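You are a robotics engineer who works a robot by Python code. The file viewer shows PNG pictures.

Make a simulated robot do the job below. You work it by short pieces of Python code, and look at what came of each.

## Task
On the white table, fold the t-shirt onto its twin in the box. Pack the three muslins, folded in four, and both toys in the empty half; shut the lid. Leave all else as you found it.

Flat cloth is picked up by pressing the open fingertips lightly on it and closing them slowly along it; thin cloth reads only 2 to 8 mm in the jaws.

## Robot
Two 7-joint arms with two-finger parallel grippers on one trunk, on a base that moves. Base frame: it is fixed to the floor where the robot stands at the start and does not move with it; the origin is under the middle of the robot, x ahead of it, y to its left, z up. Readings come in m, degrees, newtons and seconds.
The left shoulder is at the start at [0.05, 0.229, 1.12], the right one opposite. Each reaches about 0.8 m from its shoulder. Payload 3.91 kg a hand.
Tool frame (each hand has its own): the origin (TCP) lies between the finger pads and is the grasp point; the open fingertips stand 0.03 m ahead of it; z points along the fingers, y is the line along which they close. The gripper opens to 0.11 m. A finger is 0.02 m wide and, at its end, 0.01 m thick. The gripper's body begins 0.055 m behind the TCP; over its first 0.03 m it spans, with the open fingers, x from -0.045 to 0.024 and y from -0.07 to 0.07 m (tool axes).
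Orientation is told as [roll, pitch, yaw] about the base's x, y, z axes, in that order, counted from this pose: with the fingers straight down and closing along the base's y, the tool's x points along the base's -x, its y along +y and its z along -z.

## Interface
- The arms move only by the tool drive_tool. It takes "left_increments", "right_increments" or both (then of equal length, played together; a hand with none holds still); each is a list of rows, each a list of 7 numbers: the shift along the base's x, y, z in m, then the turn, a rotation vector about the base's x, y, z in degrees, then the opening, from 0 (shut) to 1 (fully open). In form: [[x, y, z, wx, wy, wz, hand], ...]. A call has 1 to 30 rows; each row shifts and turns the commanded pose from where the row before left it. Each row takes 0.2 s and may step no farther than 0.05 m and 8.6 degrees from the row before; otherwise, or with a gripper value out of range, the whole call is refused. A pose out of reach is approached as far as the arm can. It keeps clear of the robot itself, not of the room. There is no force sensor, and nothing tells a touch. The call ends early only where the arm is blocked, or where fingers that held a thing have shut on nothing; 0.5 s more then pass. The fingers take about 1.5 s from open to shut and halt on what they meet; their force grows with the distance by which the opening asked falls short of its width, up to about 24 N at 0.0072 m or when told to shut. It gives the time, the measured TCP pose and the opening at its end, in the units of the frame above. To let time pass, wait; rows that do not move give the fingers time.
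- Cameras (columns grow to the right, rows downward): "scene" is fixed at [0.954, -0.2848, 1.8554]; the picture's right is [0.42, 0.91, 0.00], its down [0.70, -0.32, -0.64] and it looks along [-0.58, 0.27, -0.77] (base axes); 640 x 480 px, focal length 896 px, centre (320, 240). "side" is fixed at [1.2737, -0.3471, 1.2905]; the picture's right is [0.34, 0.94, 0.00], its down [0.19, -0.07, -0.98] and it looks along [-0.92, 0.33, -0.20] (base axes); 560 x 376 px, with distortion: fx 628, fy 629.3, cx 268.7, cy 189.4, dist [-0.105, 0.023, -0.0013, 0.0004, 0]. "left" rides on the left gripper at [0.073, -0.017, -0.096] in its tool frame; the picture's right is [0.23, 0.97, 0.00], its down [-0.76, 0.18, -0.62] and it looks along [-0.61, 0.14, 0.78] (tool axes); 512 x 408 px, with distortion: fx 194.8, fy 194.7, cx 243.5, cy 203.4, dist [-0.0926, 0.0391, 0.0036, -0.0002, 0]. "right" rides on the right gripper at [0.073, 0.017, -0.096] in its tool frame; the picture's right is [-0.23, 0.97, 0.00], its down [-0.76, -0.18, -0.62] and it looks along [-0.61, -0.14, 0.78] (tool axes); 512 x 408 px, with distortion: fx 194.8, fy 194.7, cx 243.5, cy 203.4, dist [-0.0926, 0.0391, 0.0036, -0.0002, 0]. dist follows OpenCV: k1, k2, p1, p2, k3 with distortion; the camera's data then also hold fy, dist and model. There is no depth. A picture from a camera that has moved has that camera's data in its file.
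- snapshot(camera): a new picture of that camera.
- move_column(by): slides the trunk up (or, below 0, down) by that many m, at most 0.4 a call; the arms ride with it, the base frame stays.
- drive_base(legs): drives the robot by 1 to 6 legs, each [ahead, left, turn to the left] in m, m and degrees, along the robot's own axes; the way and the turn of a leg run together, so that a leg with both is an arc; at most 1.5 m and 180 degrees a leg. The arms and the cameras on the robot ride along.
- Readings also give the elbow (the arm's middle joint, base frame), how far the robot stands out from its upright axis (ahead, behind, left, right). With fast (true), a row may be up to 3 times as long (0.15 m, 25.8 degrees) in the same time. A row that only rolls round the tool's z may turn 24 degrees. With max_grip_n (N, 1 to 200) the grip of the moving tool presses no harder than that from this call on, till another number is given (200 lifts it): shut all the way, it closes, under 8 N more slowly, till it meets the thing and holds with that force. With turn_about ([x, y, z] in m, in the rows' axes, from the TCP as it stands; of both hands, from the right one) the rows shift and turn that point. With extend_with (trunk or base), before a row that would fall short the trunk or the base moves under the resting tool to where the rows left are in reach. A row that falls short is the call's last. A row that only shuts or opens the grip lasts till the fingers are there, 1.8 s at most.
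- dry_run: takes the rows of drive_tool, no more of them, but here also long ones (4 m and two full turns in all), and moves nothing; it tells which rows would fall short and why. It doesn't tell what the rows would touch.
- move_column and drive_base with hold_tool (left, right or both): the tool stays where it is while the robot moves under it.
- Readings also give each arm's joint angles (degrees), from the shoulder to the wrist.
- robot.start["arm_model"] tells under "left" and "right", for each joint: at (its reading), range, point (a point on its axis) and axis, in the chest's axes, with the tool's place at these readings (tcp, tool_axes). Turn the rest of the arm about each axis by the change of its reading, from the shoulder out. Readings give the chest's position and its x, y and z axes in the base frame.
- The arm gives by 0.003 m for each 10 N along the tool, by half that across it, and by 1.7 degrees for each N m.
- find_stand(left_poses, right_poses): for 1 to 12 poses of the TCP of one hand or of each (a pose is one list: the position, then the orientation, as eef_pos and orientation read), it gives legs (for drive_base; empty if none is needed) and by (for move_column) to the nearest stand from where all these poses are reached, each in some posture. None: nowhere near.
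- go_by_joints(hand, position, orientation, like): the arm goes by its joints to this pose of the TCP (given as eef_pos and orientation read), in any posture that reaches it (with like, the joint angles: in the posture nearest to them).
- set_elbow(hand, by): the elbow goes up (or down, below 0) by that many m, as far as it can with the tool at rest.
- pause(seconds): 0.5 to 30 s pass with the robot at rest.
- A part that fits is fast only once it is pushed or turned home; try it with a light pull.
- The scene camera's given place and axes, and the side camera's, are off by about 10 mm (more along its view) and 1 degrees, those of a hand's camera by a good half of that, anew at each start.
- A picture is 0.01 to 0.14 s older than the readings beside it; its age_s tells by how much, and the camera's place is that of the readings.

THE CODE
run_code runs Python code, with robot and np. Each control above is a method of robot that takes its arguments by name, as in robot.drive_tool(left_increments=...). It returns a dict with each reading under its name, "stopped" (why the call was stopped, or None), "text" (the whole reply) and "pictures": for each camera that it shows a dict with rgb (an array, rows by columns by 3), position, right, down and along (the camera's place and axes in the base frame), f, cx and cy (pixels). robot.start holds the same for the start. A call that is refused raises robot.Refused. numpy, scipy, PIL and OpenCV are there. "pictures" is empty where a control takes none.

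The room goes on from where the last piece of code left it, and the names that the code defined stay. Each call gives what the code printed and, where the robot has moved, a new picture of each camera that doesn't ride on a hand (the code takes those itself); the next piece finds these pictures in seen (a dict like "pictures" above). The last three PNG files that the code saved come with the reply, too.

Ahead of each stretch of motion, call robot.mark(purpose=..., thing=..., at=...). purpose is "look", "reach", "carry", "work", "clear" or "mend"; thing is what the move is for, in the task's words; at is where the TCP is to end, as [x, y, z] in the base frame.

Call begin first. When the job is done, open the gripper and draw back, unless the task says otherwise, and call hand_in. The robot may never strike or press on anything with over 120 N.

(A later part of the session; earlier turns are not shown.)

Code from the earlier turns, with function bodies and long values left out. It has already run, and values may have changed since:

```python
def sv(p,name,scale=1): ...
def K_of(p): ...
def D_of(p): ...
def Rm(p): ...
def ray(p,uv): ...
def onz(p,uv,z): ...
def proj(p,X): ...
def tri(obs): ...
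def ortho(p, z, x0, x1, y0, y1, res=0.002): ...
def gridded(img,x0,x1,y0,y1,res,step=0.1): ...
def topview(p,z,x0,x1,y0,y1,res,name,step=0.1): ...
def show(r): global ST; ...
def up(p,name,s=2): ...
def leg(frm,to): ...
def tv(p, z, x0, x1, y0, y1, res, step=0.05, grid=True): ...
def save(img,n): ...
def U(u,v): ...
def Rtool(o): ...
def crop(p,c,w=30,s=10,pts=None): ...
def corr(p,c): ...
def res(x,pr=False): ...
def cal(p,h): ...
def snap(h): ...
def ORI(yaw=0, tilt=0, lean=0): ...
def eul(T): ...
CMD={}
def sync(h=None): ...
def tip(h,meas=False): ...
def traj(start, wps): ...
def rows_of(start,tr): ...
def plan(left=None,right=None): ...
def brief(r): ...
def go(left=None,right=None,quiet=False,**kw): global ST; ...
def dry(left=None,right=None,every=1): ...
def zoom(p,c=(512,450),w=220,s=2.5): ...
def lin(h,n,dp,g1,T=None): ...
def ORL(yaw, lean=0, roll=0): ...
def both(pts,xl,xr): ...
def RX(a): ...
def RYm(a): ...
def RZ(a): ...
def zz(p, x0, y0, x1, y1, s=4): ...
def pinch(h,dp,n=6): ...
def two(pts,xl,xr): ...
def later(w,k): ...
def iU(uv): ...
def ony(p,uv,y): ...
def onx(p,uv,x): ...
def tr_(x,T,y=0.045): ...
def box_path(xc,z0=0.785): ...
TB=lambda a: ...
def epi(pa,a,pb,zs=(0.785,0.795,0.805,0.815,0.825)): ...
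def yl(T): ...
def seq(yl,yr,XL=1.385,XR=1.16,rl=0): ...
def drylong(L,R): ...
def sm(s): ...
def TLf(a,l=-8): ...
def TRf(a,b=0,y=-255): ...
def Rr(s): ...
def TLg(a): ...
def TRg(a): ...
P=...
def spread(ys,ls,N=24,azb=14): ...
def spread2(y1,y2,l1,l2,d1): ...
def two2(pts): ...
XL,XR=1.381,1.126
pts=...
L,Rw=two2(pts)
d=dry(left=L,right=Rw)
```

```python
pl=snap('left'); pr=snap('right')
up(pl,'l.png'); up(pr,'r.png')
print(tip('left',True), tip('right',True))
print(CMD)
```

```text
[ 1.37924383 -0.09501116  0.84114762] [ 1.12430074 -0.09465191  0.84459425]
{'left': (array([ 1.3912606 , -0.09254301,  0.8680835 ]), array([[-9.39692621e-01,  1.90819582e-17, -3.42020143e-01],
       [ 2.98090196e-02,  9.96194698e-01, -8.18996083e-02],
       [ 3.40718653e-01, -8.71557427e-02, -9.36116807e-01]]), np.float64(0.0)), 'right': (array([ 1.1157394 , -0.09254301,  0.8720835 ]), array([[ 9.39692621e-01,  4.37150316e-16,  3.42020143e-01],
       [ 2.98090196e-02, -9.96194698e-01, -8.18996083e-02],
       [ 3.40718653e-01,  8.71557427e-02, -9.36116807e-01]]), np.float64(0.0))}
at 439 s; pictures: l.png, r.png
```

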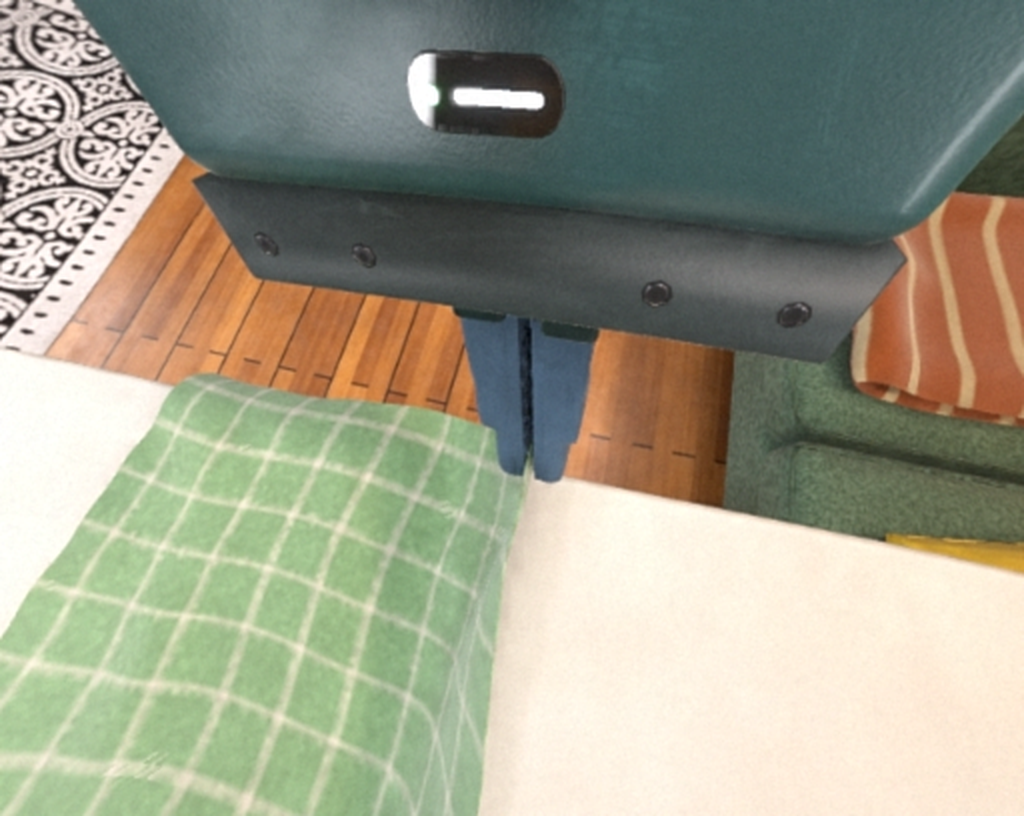

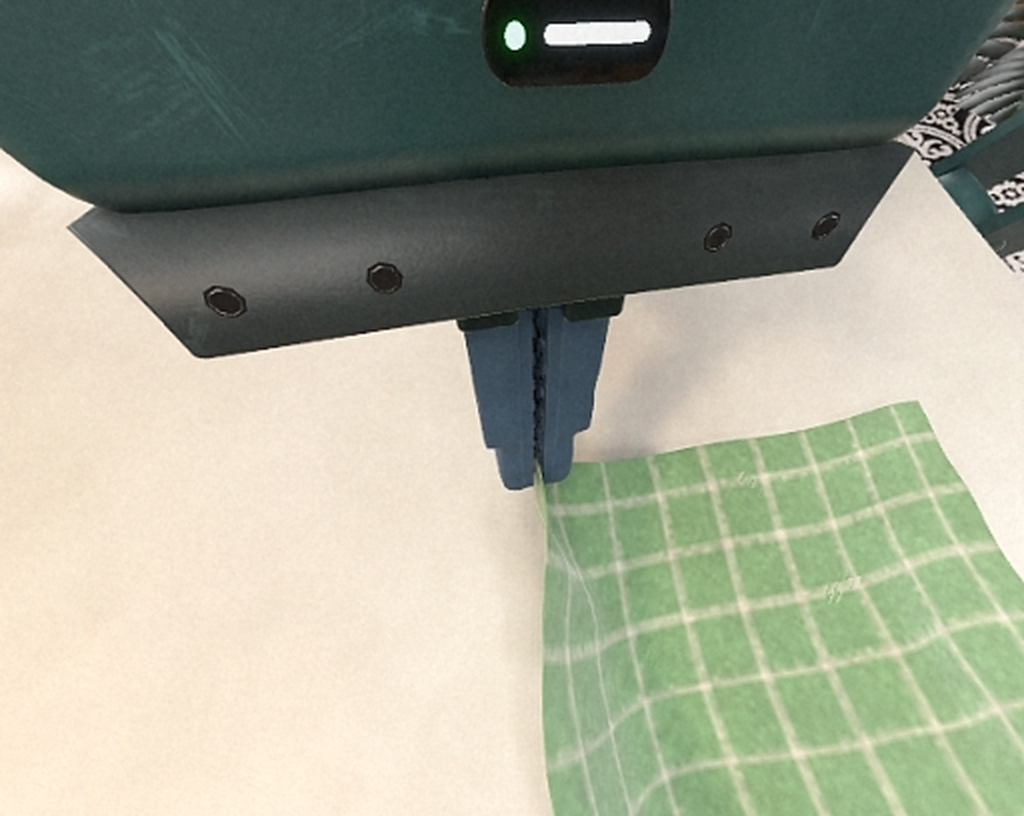

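```python
pts=[(4,1.384,1.129,-0.055,0.878,-12),(8,1.387,1.132,0.01,0.895,-18),(12,1.389,1.134,0.07,0.858,-24),(17,1.390,1.135,0.118,0.800,-28)]
L,R=two2(pts)
d=dry(left=L,right=R)
if 'every row' in d['text']:
    robot.mark(purpose='work',thing='green muslin',at=[1.39,0.13,0.825])
    go(left=L,right=R)
    pl=snap('left'); pr=snap('right')
    up(pl,'l.png'); up(pr,'r.png')
    a=tv(pl,0.779,1.08,1.45,-0.1,0.22,0.0008); b=tv(pr,0.779,1.08,1.45,-0.1,0.22,0.0008)
    save(np.hstack([a,b]),'t.png')
```

```text
rows 17 every 1 every row is in reach
t=443.0 stopped=None
 left tip [1.3884 0.118  0.799 ] (cmd [1.39  0.118 0.798]) ori [-29.4, 17.8, -9.7] grip 0.0016 elbow [1.586, 0.431, 1.152] q [47.2, 102.1, -84.8, 129.8, -102.6, 23.0, -66.4]
 right tip [1.1336 0.1182 0.8034] (cmd [1.135 0.118 0.802]) ori [29.5, 17.5, -170.5] grip 0.0016 elbow [0.874, 0.1001, 1.1929] q [106.4, -7.0, -129.2, 122.7, -141.2, 55.2, 60.1]
at 443 s; pictures: scene, side, l.png, r.png, t.png
```

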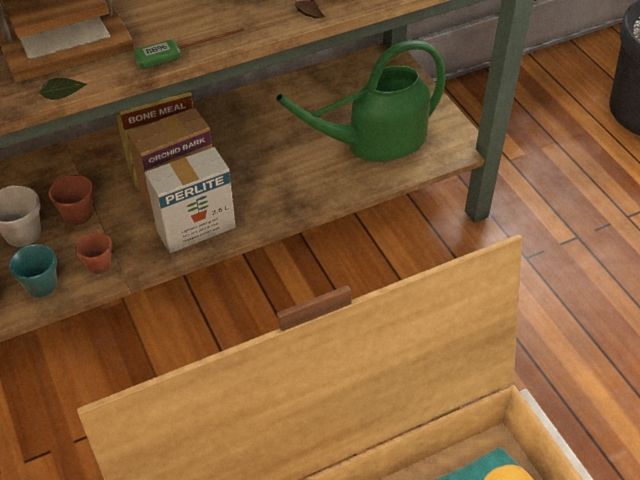

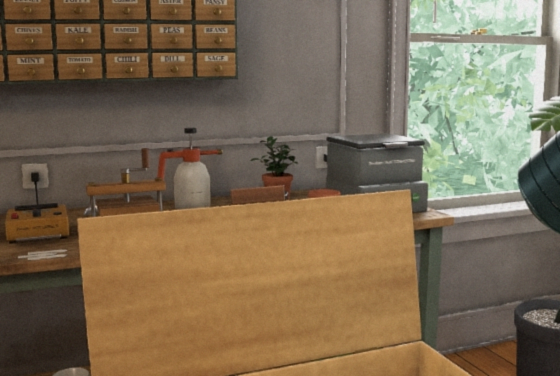

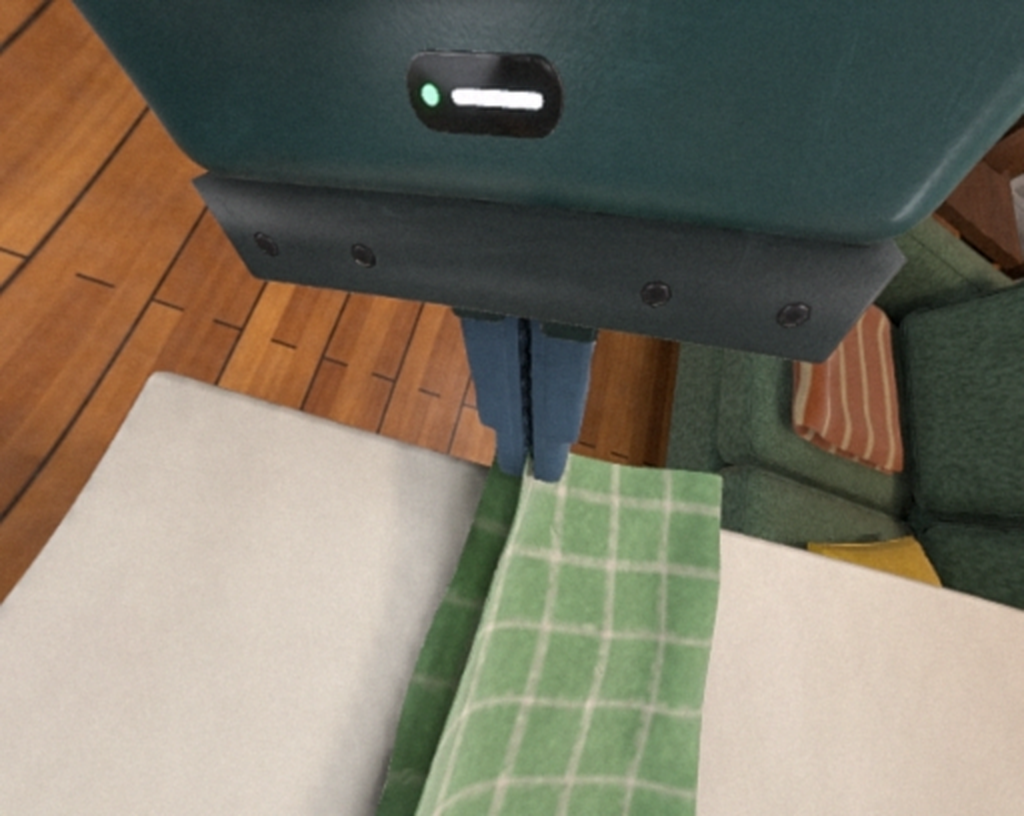

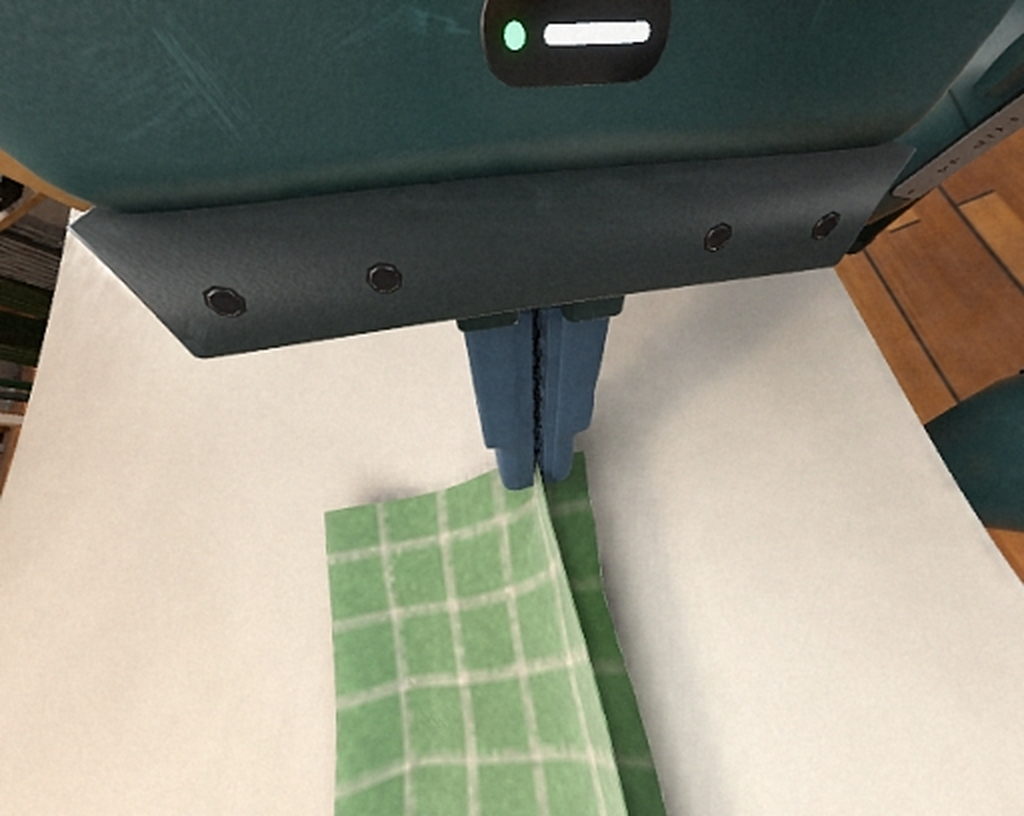

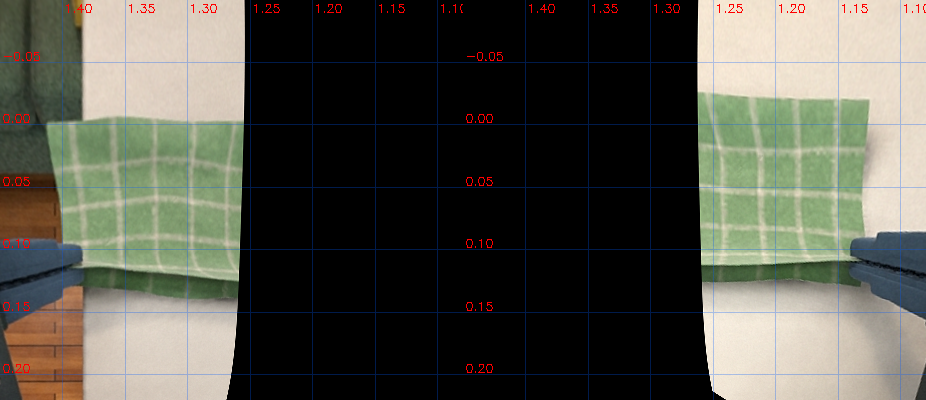

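```python
L=[(2,[1.390,0.124,0.7915],TLg(-27),0),
   (5,[1.390,0.127,0.7945],TLg(-26),0.014),
   (8,[1.393,0.134,0.815],TLg(-20),0.026),
   (12,[1.405,0.125,0.86],RX(-8)@ORL(100,-24),0.04),
   (17,[1.42,0.095,0.885],ORI(130,35),0.055)]
R=[(2,[1.135,0.124,0.7955],TRg(-27),0),
   (5,[1.135,0.127,0.7985],TRg(-26),0.014),
   (8,[1.132,0.134,0.819],TRg(-20),0.026),
   (12,[1.12,0.125,0.87],RX(-10)@ORL(-85,-18),0.035),
   (17,[1.08,0.08,0.94],ORL(-62,-8),0.037)]
d=dry(left=L,right=R)
tr,rows=plan(L,R)
for k,v in rows.items():
    a=np.array(v); print(k,np.linalg.norm(a[:,:3],axis=1).max(),np.linalg.norm(a[:,3:6],axis=1).max())
if 'every row' in d['text']:
    robot.mark(purpose='clear',thing='green muslin',at=[1.43,0.095,0.91])
    go(left=L,right=R)
    pl=snap('left'); pr=snap('right')
    up(pl,'l.png'); up(pr,'r.png')
    a=tv(pl,0.779,1.08,1.45,-0.1,0.22,0.0008); b=tv(pr,0.779,1.08,1.45,-0.1,0.22,0.0008)
    save(np.hstack([a,b]),'t.png')
```

```text
rows 17 every 1 every row is in reach
left_increments 0.013669507047051353 8.561599607384226
right_increments 0.02292905514142252 5.747507023114221
t=446.9 stopped=None
 left tip [1.4183 0.0944 0.8857] (cmd [1.42  0.095 0.885]) ori [24.4, 25.9, 45.6] grip 0.0548 elbow [1.5889, 0.3859, 1.12] q [56.3, 91.5, -66.7, 103.9, -56.1, 74.7, -45.6]
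 right tip [1.0782 0.0805 0.9411] (cmd [1.08 0.08 0.94]) ori [0.1, 8.0, -152.1] grip 0.0348 elbow [0.774, 0.124, 1.261] q [118.9, 12.1, -113.4, 104.6, -59.7, 62.2, -38.3]
at 447 s; pictures: scene, side, l.png, r.png, t.png
```

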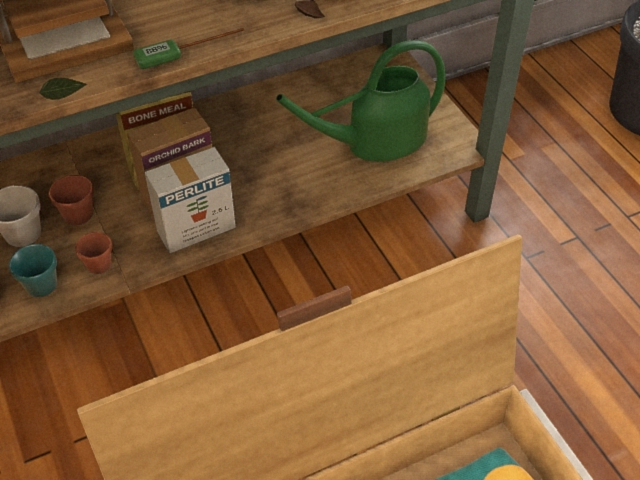

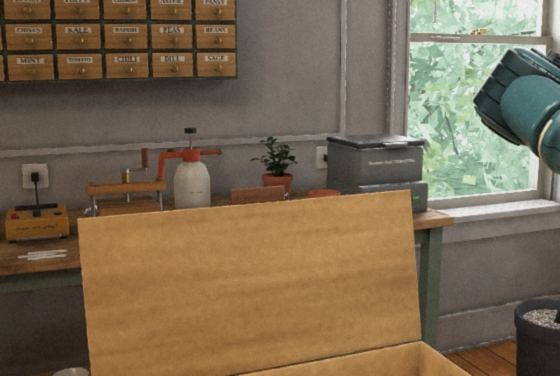

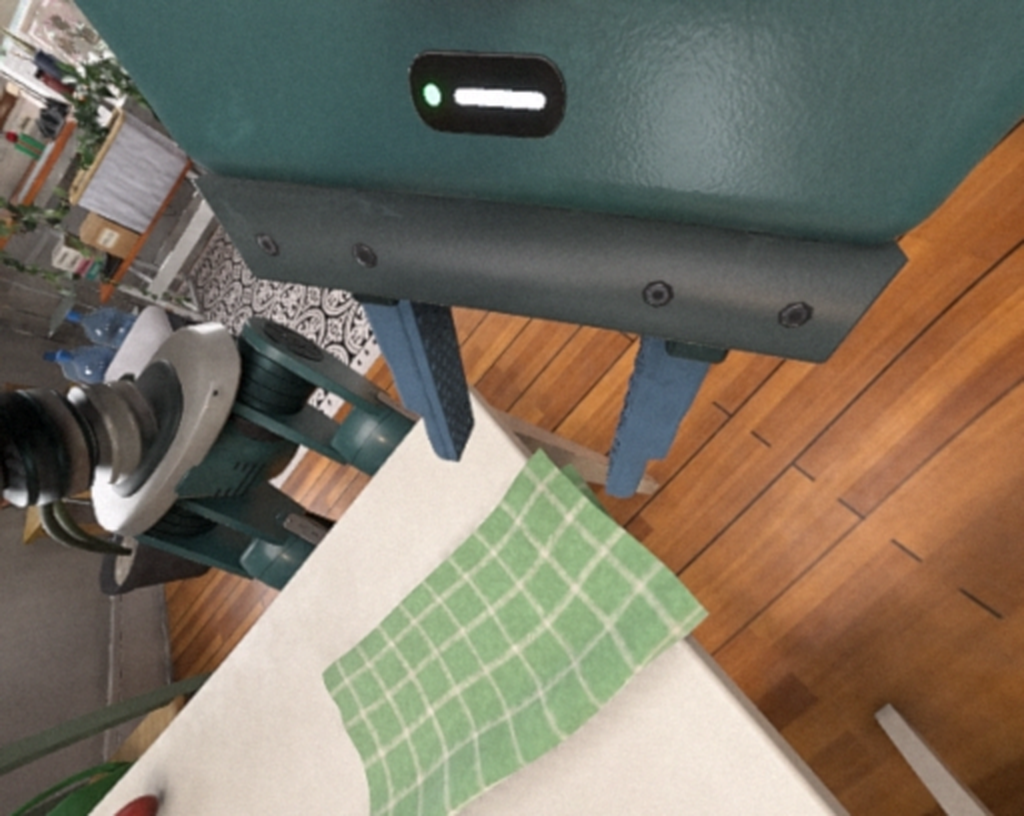

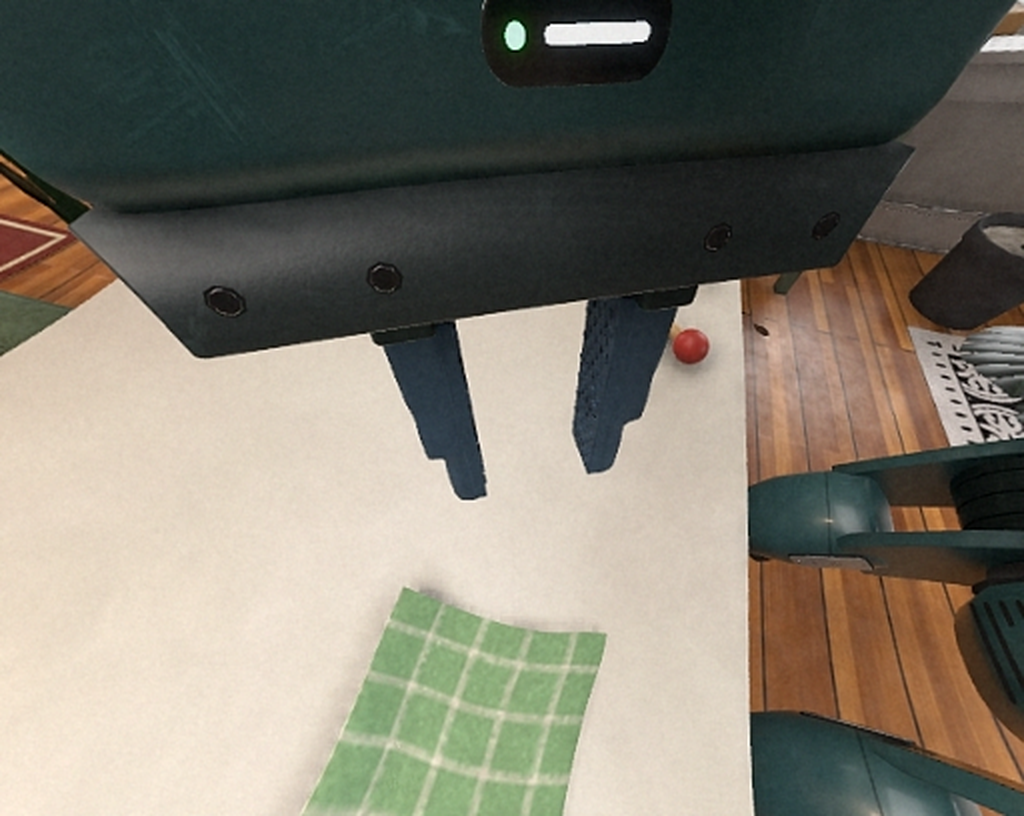

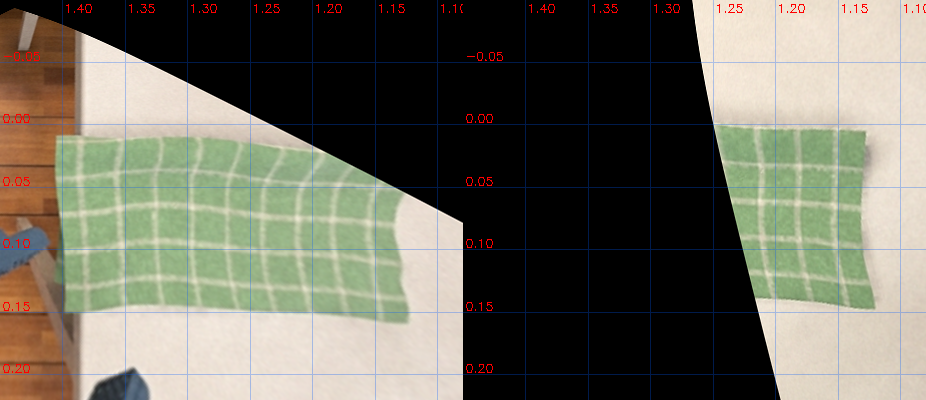

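```python
L=[(5,[1.44,0.082,0.845],ORI(155,52),0.066),(10,[1.43,0.076,0.795],ORI(177,68),0.068),(13,[1.417,0.075,0.781],ORI(180,70),0.068)]
R=[(6,[0.97,0.0,0.985],ORL(-28,6),0.037),(13,[0.85,-0.08,0.985],ORL(10,18),0.037)]
d=dry(left=L,right=R)
tr,rows=plan(L,R)
ok=True
for k,v in rows.items():
    a=np.array(v); m=(np.linalg.norm(a[:,:3],axis=1).max(),np.linalg.norm(a[:,3:6],axis=1).max()); print(k,m); ok&=m[1]<=8.6
if 'every row' in d['text'] and ok:
    robot.mark(purpose='reach',thing='green muslin',at=[1.445,0.075,0.791])
    go(left=L,right=R)
    pl=snap('left'); pr=snap('right')
    up(pl,'l.png'); up(pr,'r.png')
    a=tv(pl,0.779,1.08,1.45,-0.1,0.22,0.0008)
    save(a,'t.png')
```

```text
rows 13 every 1 every row is in reach
left_increments (np.float64(0.013042020128159304), np.float64(6.679596064413622))
right_increments (np.float64(0.02805918538131968), np.float64(6.775121645897337))
t=450.0 stopped=None
 left tip [1.4155 0.0745 0.7818] (cmd [1.417 0.075 0.781]) ori [70.2, 0.0, 90.1] grip 0.0660 elbow [1.5642, 0.3112, 1.033] q [43.3, 70.3, -78.6, 63.4, -19.8, 85.4, -36.8]
 right tip [ 0.8487 -0.0802  0.9865] (cmd [ 0.85  -0.08   0.985]) ori [0.0, -18.1, -80.1] grip 0.0348 elbow [0.618, 0.1898, 1.2321] q [120.8, 44.1, -117.1, 101.5, -82.3, 68.2, -135.8]
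at 450 s; pictures: scene, side, l.png, r.png, t.png
```

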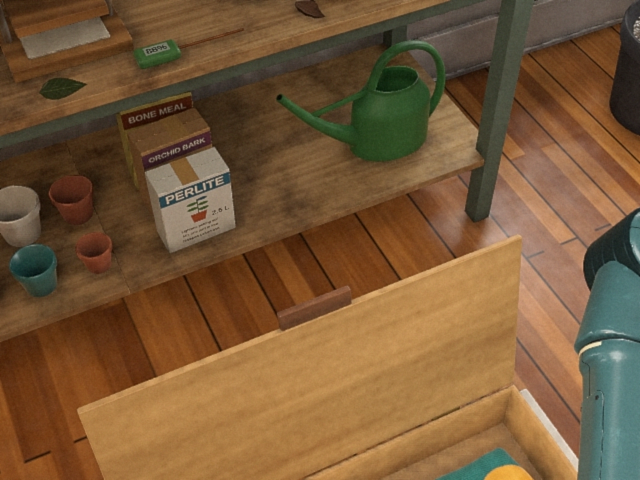

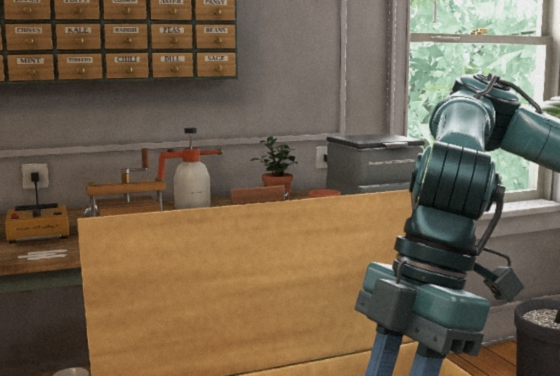

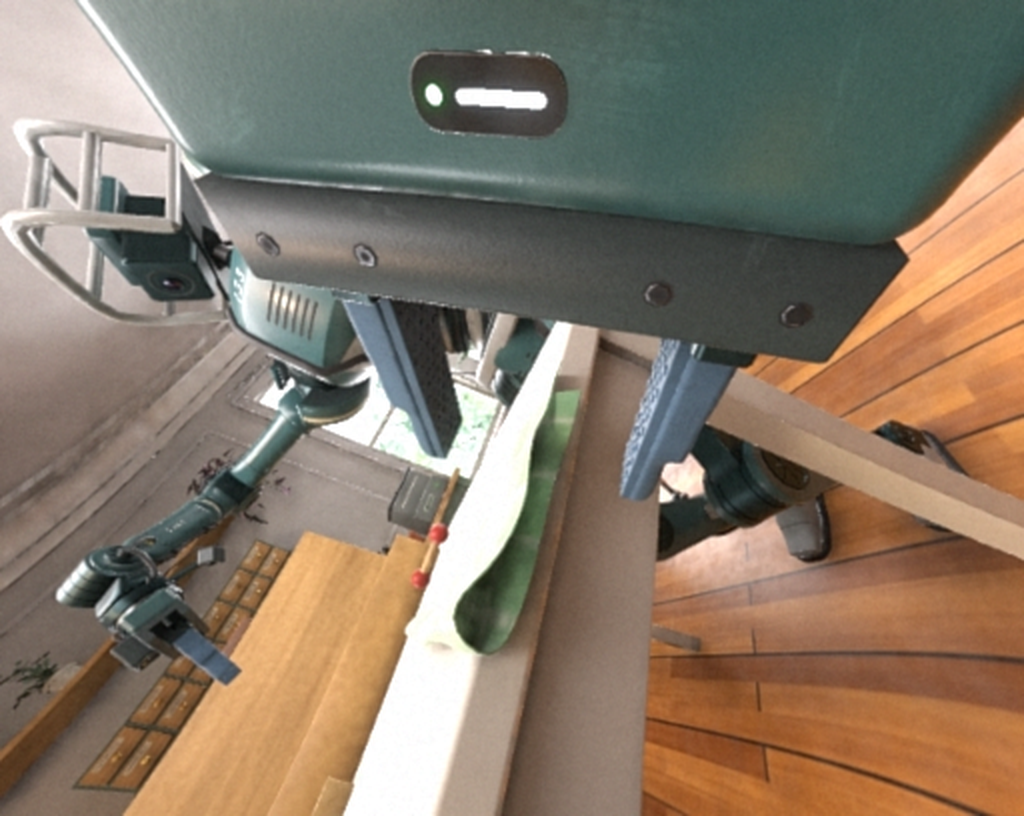

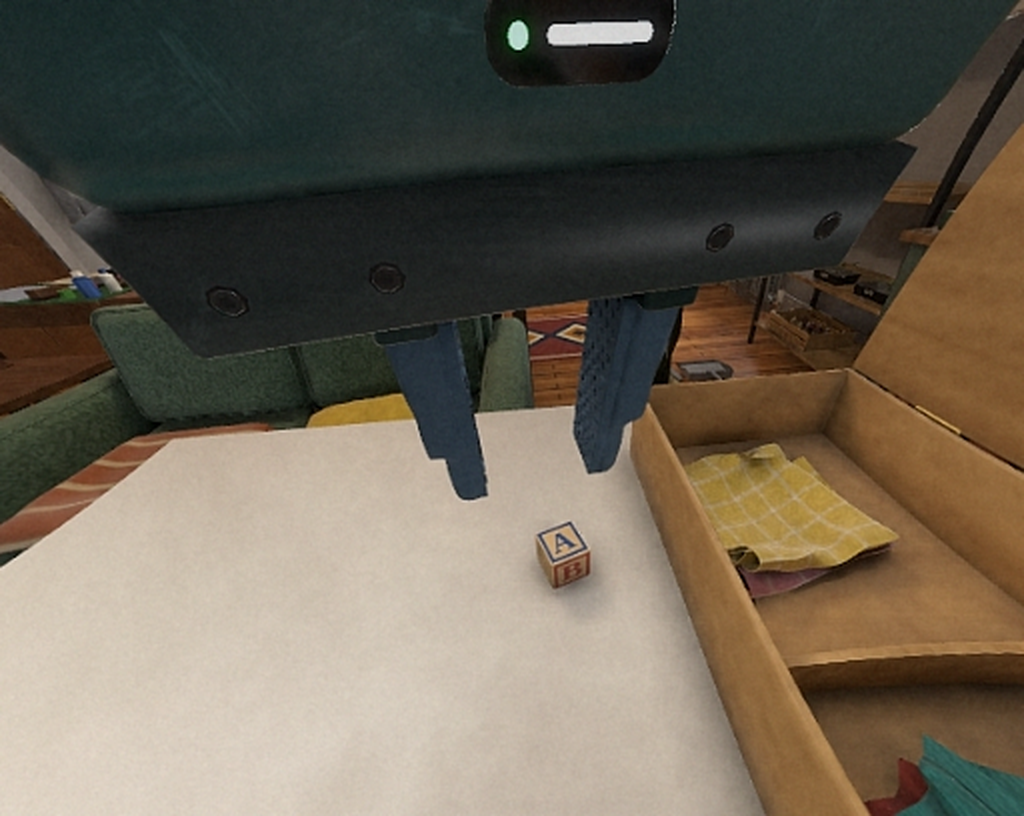

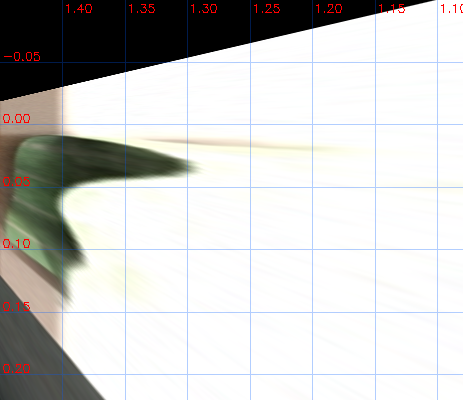

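```python
y=0.075; Rg=ORI(180,70)
robot.mark(purpose='reach',thing='green muslin',at=[1.414,y,0.793])
W=[(4,[1.3775,y,0.775],Rg,0.068)]
for i in range(1,8):
    o=0.068*(1-i/7)
    W.append((4+i,[1.3885-o/2*0.342-0.0025*(i/7)**2,y,0.775+0.0075*i/7],Rg,o))
W.append((12,[1.386,y,0.7825],Rg,0))
go(left=W)
pl=snap('left'); up(pl,'l.png')
```

```text
t=452.5 stopped=None
 left tip [1.3848 0.0751 0.784 ] (cmd [1.386  0.075  0.7825]) ori [70.2, -0.1, 90.1] grip 0.0024 elbow [1.5668, 0.316, 1.037] q [42.5, 71.5, -78.0, 71.0, -20.0, 79.3, -34.7]
 right tip [ 0.8485 -0.0798  0.9864] (cmd [ 0.85  -0.08   0.985]) ori [0.0, -18.1, -80.1] grip 0.0348 elbow [0.618, 0.1898, 1.2321] q [120.8, 44.2, -117.1, 101.6, -82.3, 68.2, -135.8]
at 453 s; pictures: scene, side, l.png
```

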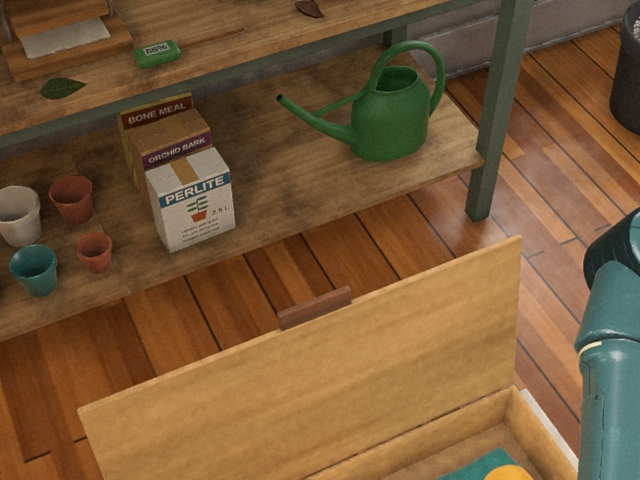

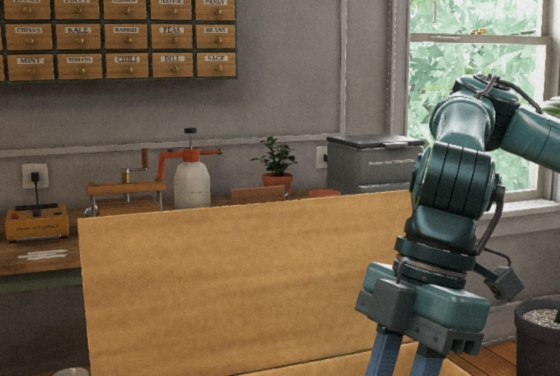

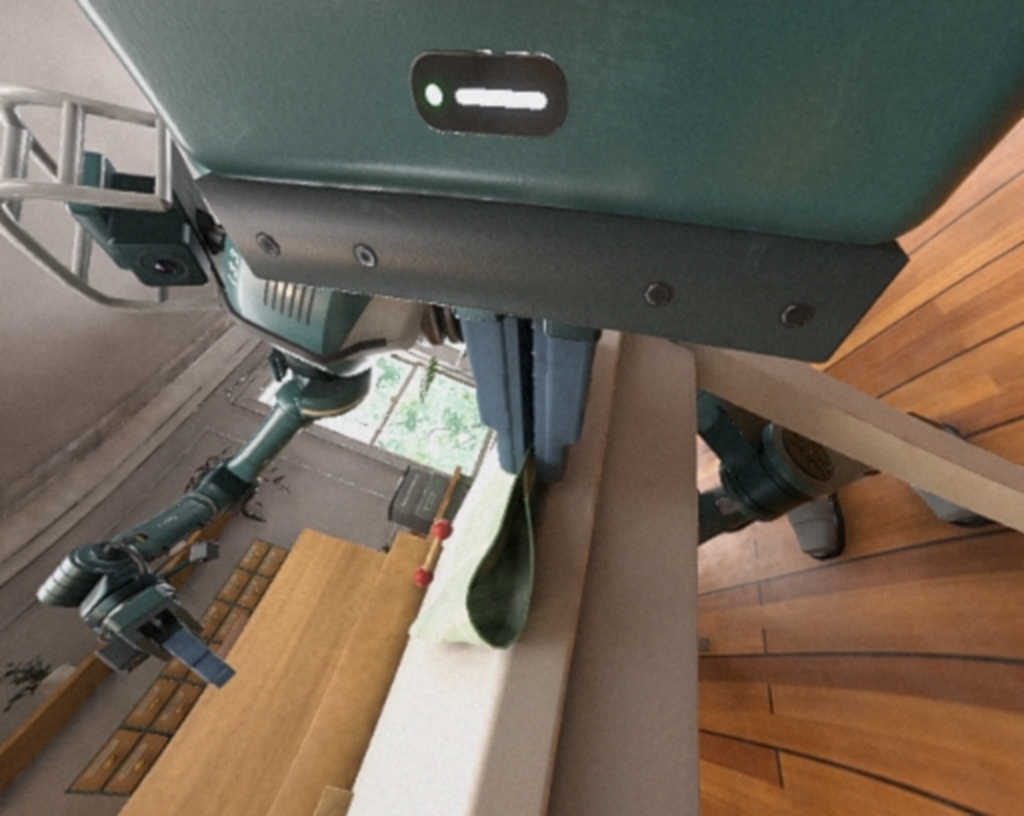

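```python
pts=[(3,1.37,0.075,0.815,53),(6,1.33,0.076,0.857,31),(10,1.27,0.077,0.885,2),(13,1.215,0.078,0.866,-20),(16,1.175,0.079,0.832,-38),(19,1.149,0.080,0.802,-50)]
L=[(t,[x,y,z],ORI(180,a),0) for t,x,y,z,a in pts]
d=dry(left=L)
tr,rows=plan(L,None)
a=np.array(rows['left_increments']); print(np.linalg.norm(a[:,3:6],axis=1).max())
if 'every row' in d['text'] and np.linalg.norm(a[:,3:6],axis=1).max()<=8.6:
    robot.mark(purpose='work',thing='green muslin',at=[1.126,0.08,0.821])
    go(left=L)
    pl=snap('left'); pr=snap('right'); up(pl,'l.png'); up(pr,'r.png')
    save(tv(pl,0.781,1.05,1.35,-0.05,0.22,0.0006),'t.png')
```

```text
rows 19 every 1 every row is in reach
7.442232281529548
t=456.9 stopped=None
 left tip [1.1478 0.0801 0.8032] (cmd [1.149 0.08  0.802]) ori [-50.0, -0.1, 89.9] grip 0.0024 elbow [1.23, 0.091, 1.1099] q [89.9, -6.1, -123.7, 86.6, -86.3, 106.4, 91.7]
 right tip [ 0.8488 -0.08    0.9861] (cmd [ 0.85  -0.08   0.985]) ori [0.0, -18.1, -80.1] grip 0.0348 elbow [0.618, 0.1899, 1.2328] q [120.5, 44.1, -117.2, 101.7, -82.5, 68.0, -135.6]
at 457 s; pictures: scene, side, l.png, r.png, t.png
```

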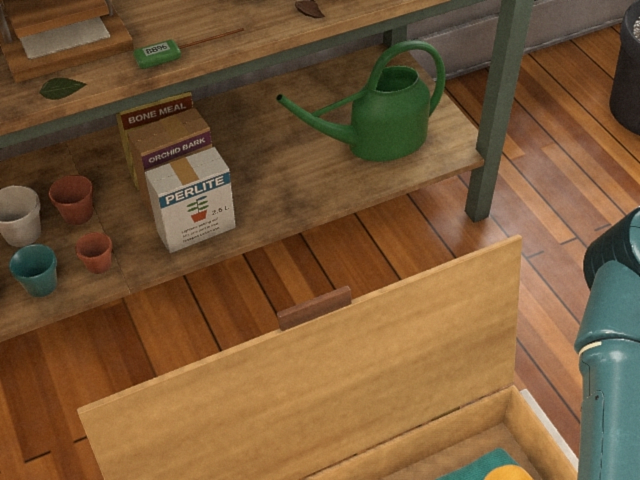

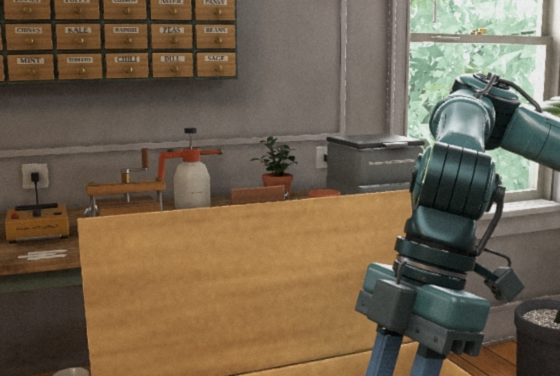

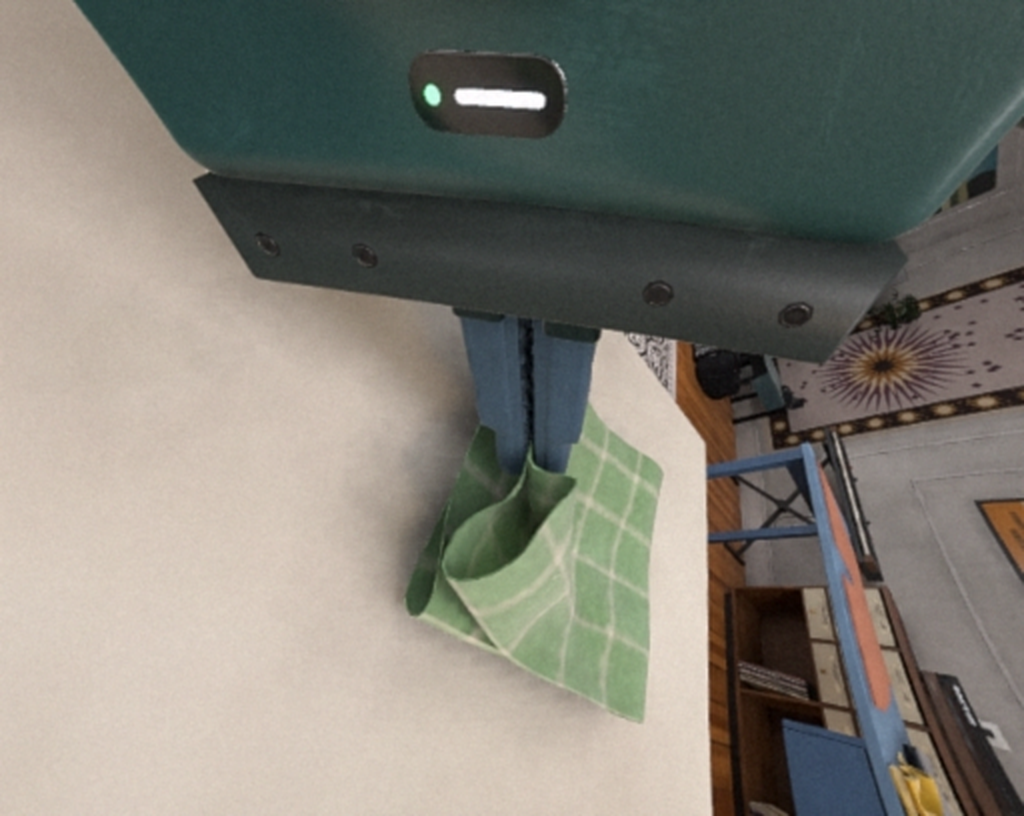

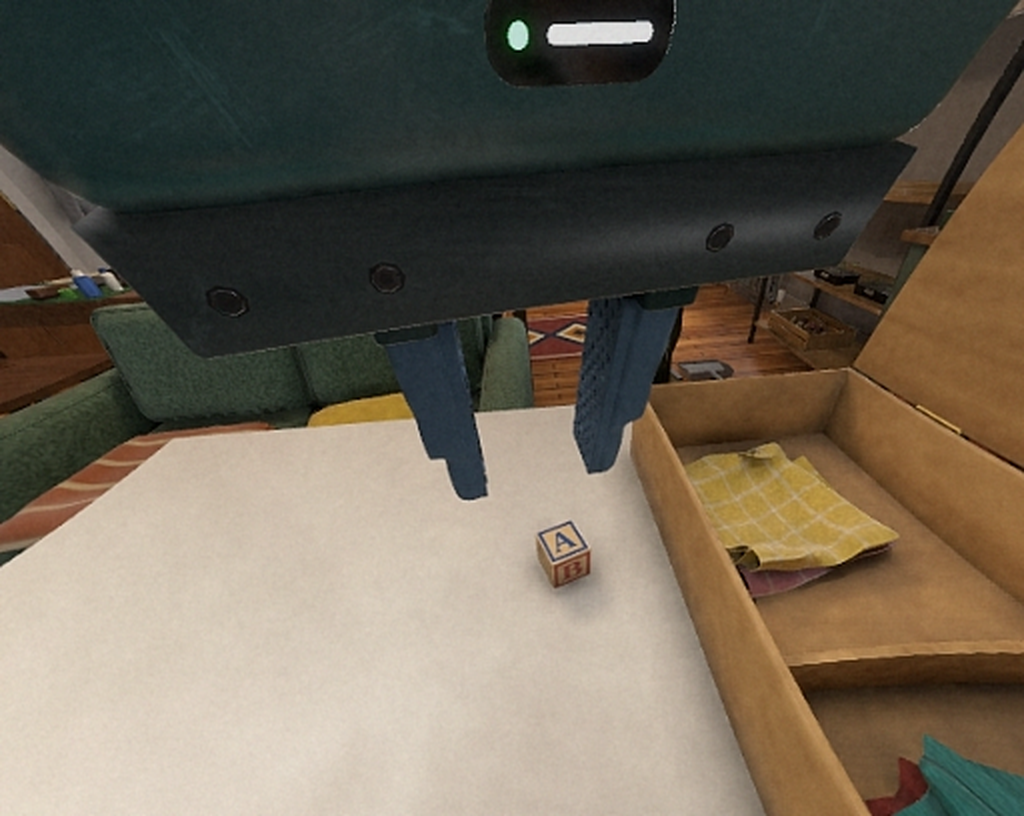

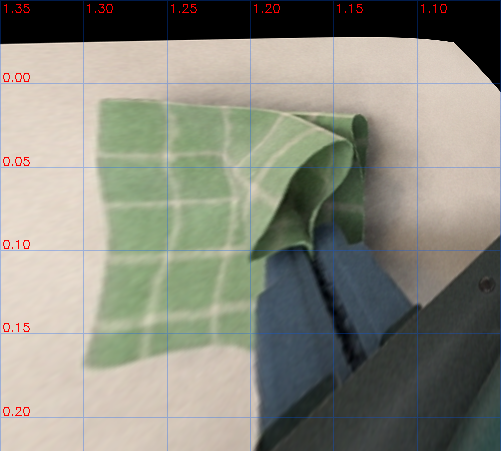

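```python
save(zz(pl,380,380,700,740,3),'z.png')
for uv in [(407,605),(480,428),(445,565),(575,480),(527,462),(642,720),(662,472)]:
    print(uv,[np.round(onz(pl,U(*uv),z),3).tolist() for z in (0.78,0.79,0.80,0.81,0.82)])
```

```text
(407, 605) [[1.133, 0.021, 0.78], [1.127, 0.019, 0.79], [1.121, 0.018, 0.8], [1.114, 0.016, 0.81], [1.108, 0.015, 0.82]]
(480, 428) [[1.134, 0.094, 0.78], [1.128, 0.086, 0.79], [1.122, 0.079, 0.8], [1.116, 0.071, 0.81], [1.109, 0.064, 0.82]]
(445, 565) [[1.141, 0.037, 0.78], [1.134, 0.034, 0.79], [1.128, 0.032, 0.8], [1.121, 0.029, 0.81], [1.114, 0.026, 0.82]]
(575, 480) [[1.201, 0.106, 0.78], [1.189, 0.098, 0.79], [1.177, 0.089, 0.8], [1.166, 0.081, 0.81], [1.154, 0.072, 0.82]]
(527, 462) [[1.165, 0.095, 0.78], [1.156, 0.088, 0.79], [1.147, 0.08, 0.8], [1.139, 0.073, 0.81], [1.13, 0.065, 0.82]]
(642, 720) [[1.291, 0.011, 0.78], [1.272, 0.01, 0.79], [1.253, 0.009, 0.8], [1.233, 0.009, 0.81], [1.214, 0.008, 0.82]]
(662, 472) [[1.3, 0.17, 0.78], [1.28, 0.156, 0.79], [1.26, 0.142, 0.8], [1.24, 0.128, 0.81], [1.22, 0.115, 0.82]]
at 457 s; pictures: z.png
```

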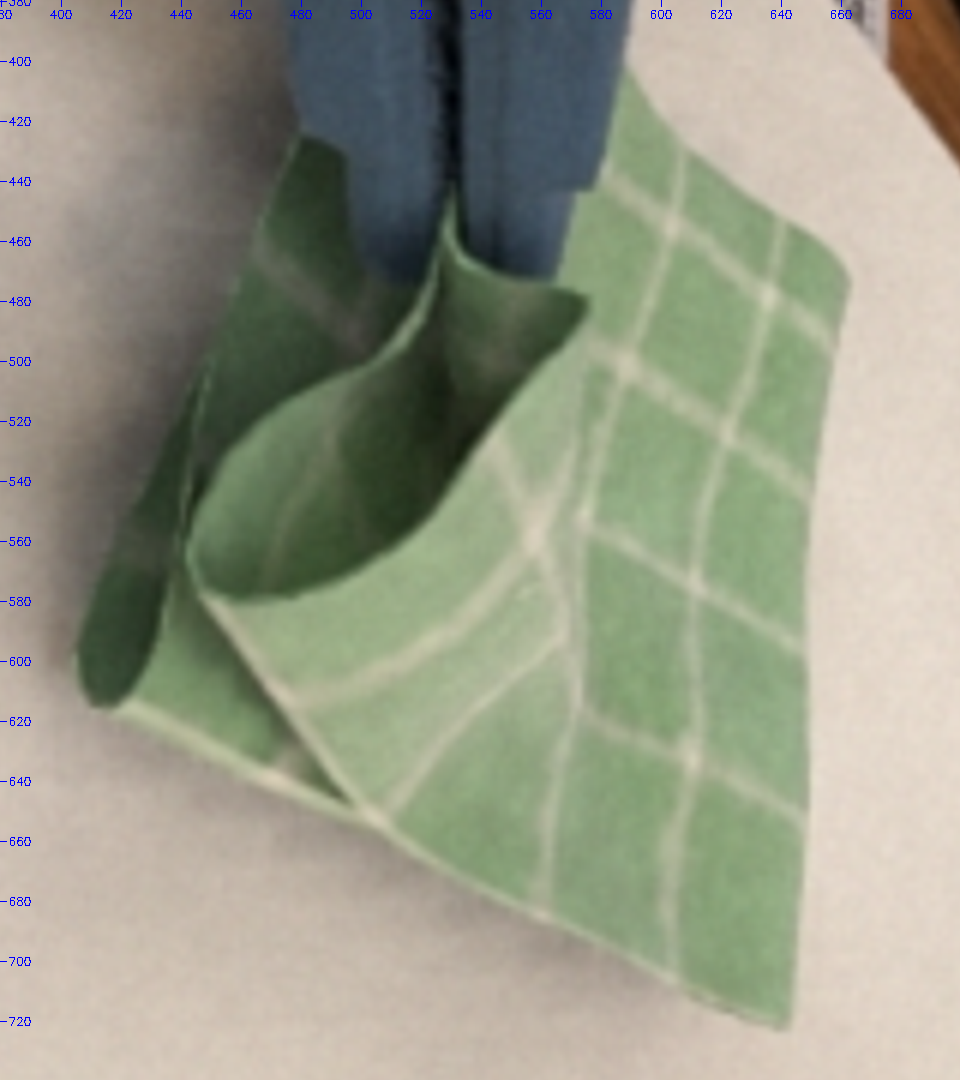

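```python
R50=ORI(180,-50)
L=[(2,[1.145,0.080,0.800],R50,0),(4,[1.143,0.080,0.802],R50,0.014),(7,[1.122,0.080,0.818],R50,0.018),(10,[1.118,0.075,0.865],ORI(180,-40),0.02),(15,[1.20,0.05,0.93],ORI(175,-12),0.02)]
d=dry(left=L)
if 'every row' in d['text']:
    robot.mark(purpose='clear',thing='green muslin',at=[1.195,0.05,0.96])
    go(left=L)
    pl=snap('left'); up(pl,'l.png')
    save(tv(pl,0.781,1.05,1.35,-0.05,0.22,0.0006),'t.png')
```

```text
rows 15 every 1 every row is in reach
t=460.4 stopped=None
 left tip [1.1979 0.0503 0.9314] (cmd [1.2  0.05 0.93]) ori [-11.7, -0.8, 85.0] grip 0.0188 elbow [1.433, 0.143, 1.21] q [110.6, 33.1, -108.7, 113.1, -79.8, 88.3, 70.9]
 right tip [ 0.8486 -0.08    0.9865] (cmd [ 0.85  -0.08   0.985]) ori [0.0, -18.1, -80.1] grip 0.0348 elbow [0.618, 0.1899, 1.2328] q [120.7, 44.2, -117.1, 101.6, -82.4, 68.1, -135.7]
at 460 s; pictures: scene, side, l.png, t.png
```

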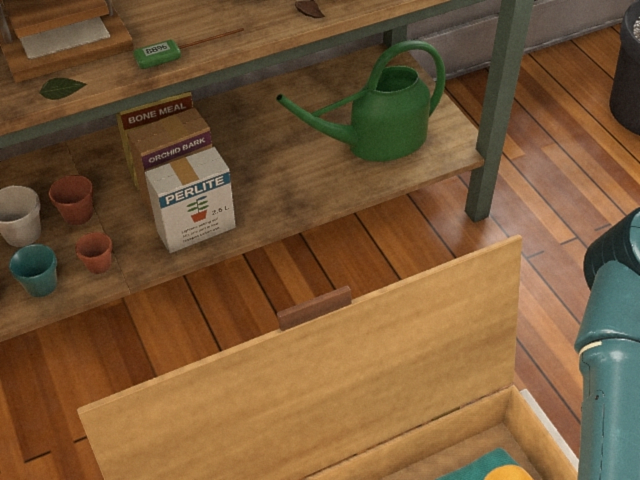

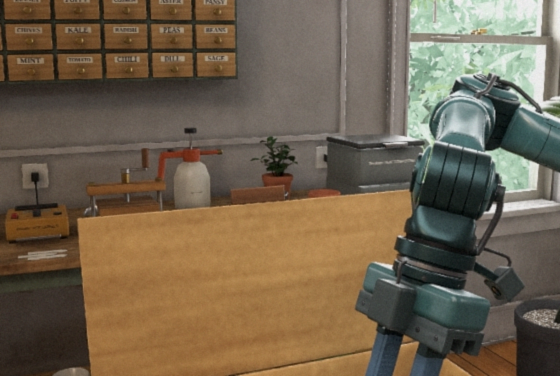

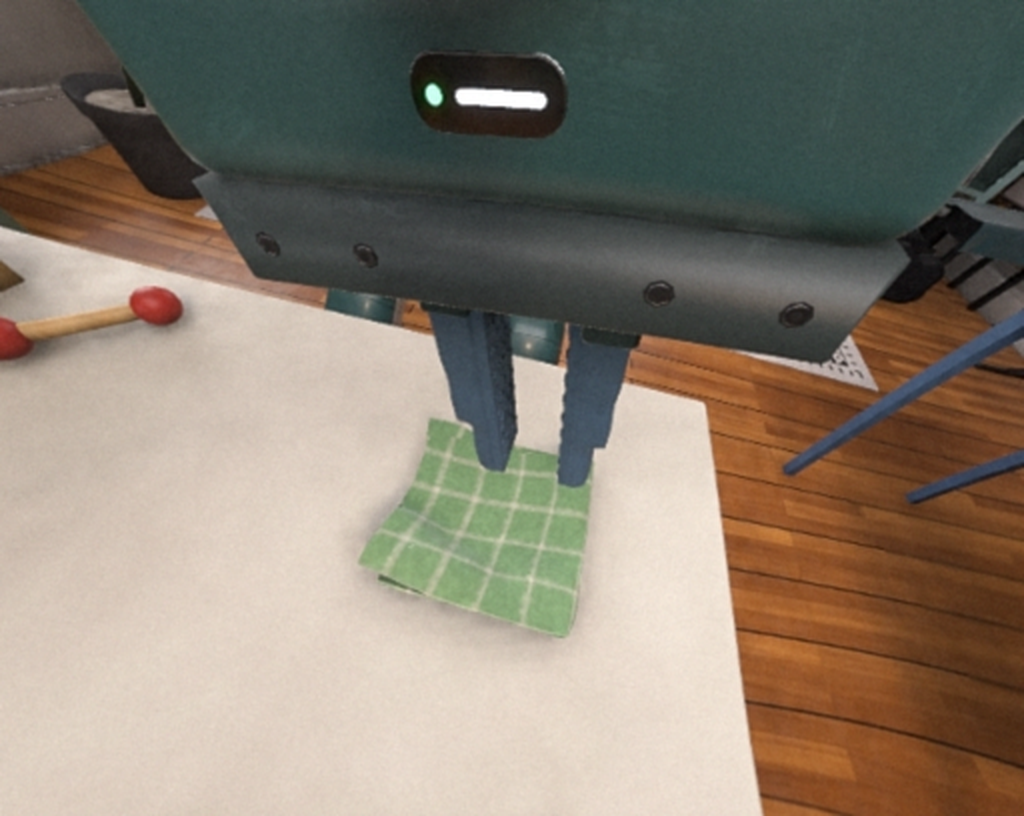

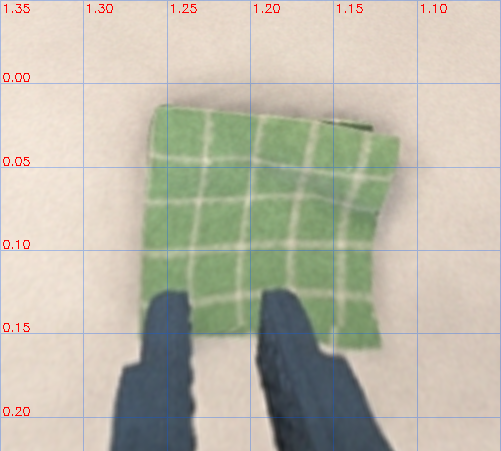

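```python
L=[(7,[1.36,-0.01,0.965],ORI(160,8),0.03),(13,[1.44,-0.06,0.965],ORI(140,15),0.04)]
R=[(3,[0.87,-0.07,0.985],ORL(9,18),0.037),(10,[1.06,0.01,0.94],ORI(0,0,14),0.037),(18,[1.236,0.073,0.835],ORI(0,3,11),0.037)]
d=dry(left=L,right=R)
d2=drylong(None,[([1.06,0.01,0.94],ORI(0,0,14)),([1.236,0.073,0.835],ORI(0,3,11)),([1.245,0.073,0.784],ORI(0,3,11))])
if 'every row' in d['text']:
    robot.mark(purpose='reach',thing='green muslin',at=[1.237,0.079,0.864])
    go(left=L,right=R)
    pr=snap('right'); up(pr,'r.png')
    save(tv(pr,0.783,1.05,1.35,-0.05,0.22,0.0006),'t.png')
```

```text
rows 18 every 1 every row is in reach
Traceback (most recent call last):
  File "code186", line 4, in <module>
    d2=drylong(None,[([1.06,0.01,0.94],ORI(0,0,14)),([1.236,0.073,0.835],ORI(0,3,11)),([1.245,0.073,0.784],ORI(0,3,11))])
  File "code116", line 9, in drylong
    r=robot.dry_run(left_increments=rows('left',L),right_increments=rows('right',R)); print(r['text']); return r
                                    ~~~~^^^^^^^^^^
  File "code116", line 8, in rows
    tr=[(np.array(p)-0.03*T[:,2],T,0.0) for p,T in W]; return rows_of(CMD[h],tr)
                                                   ^
TypeError: 'NoneType' object is not iterable
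at 460 s; pictures: scene, side
```

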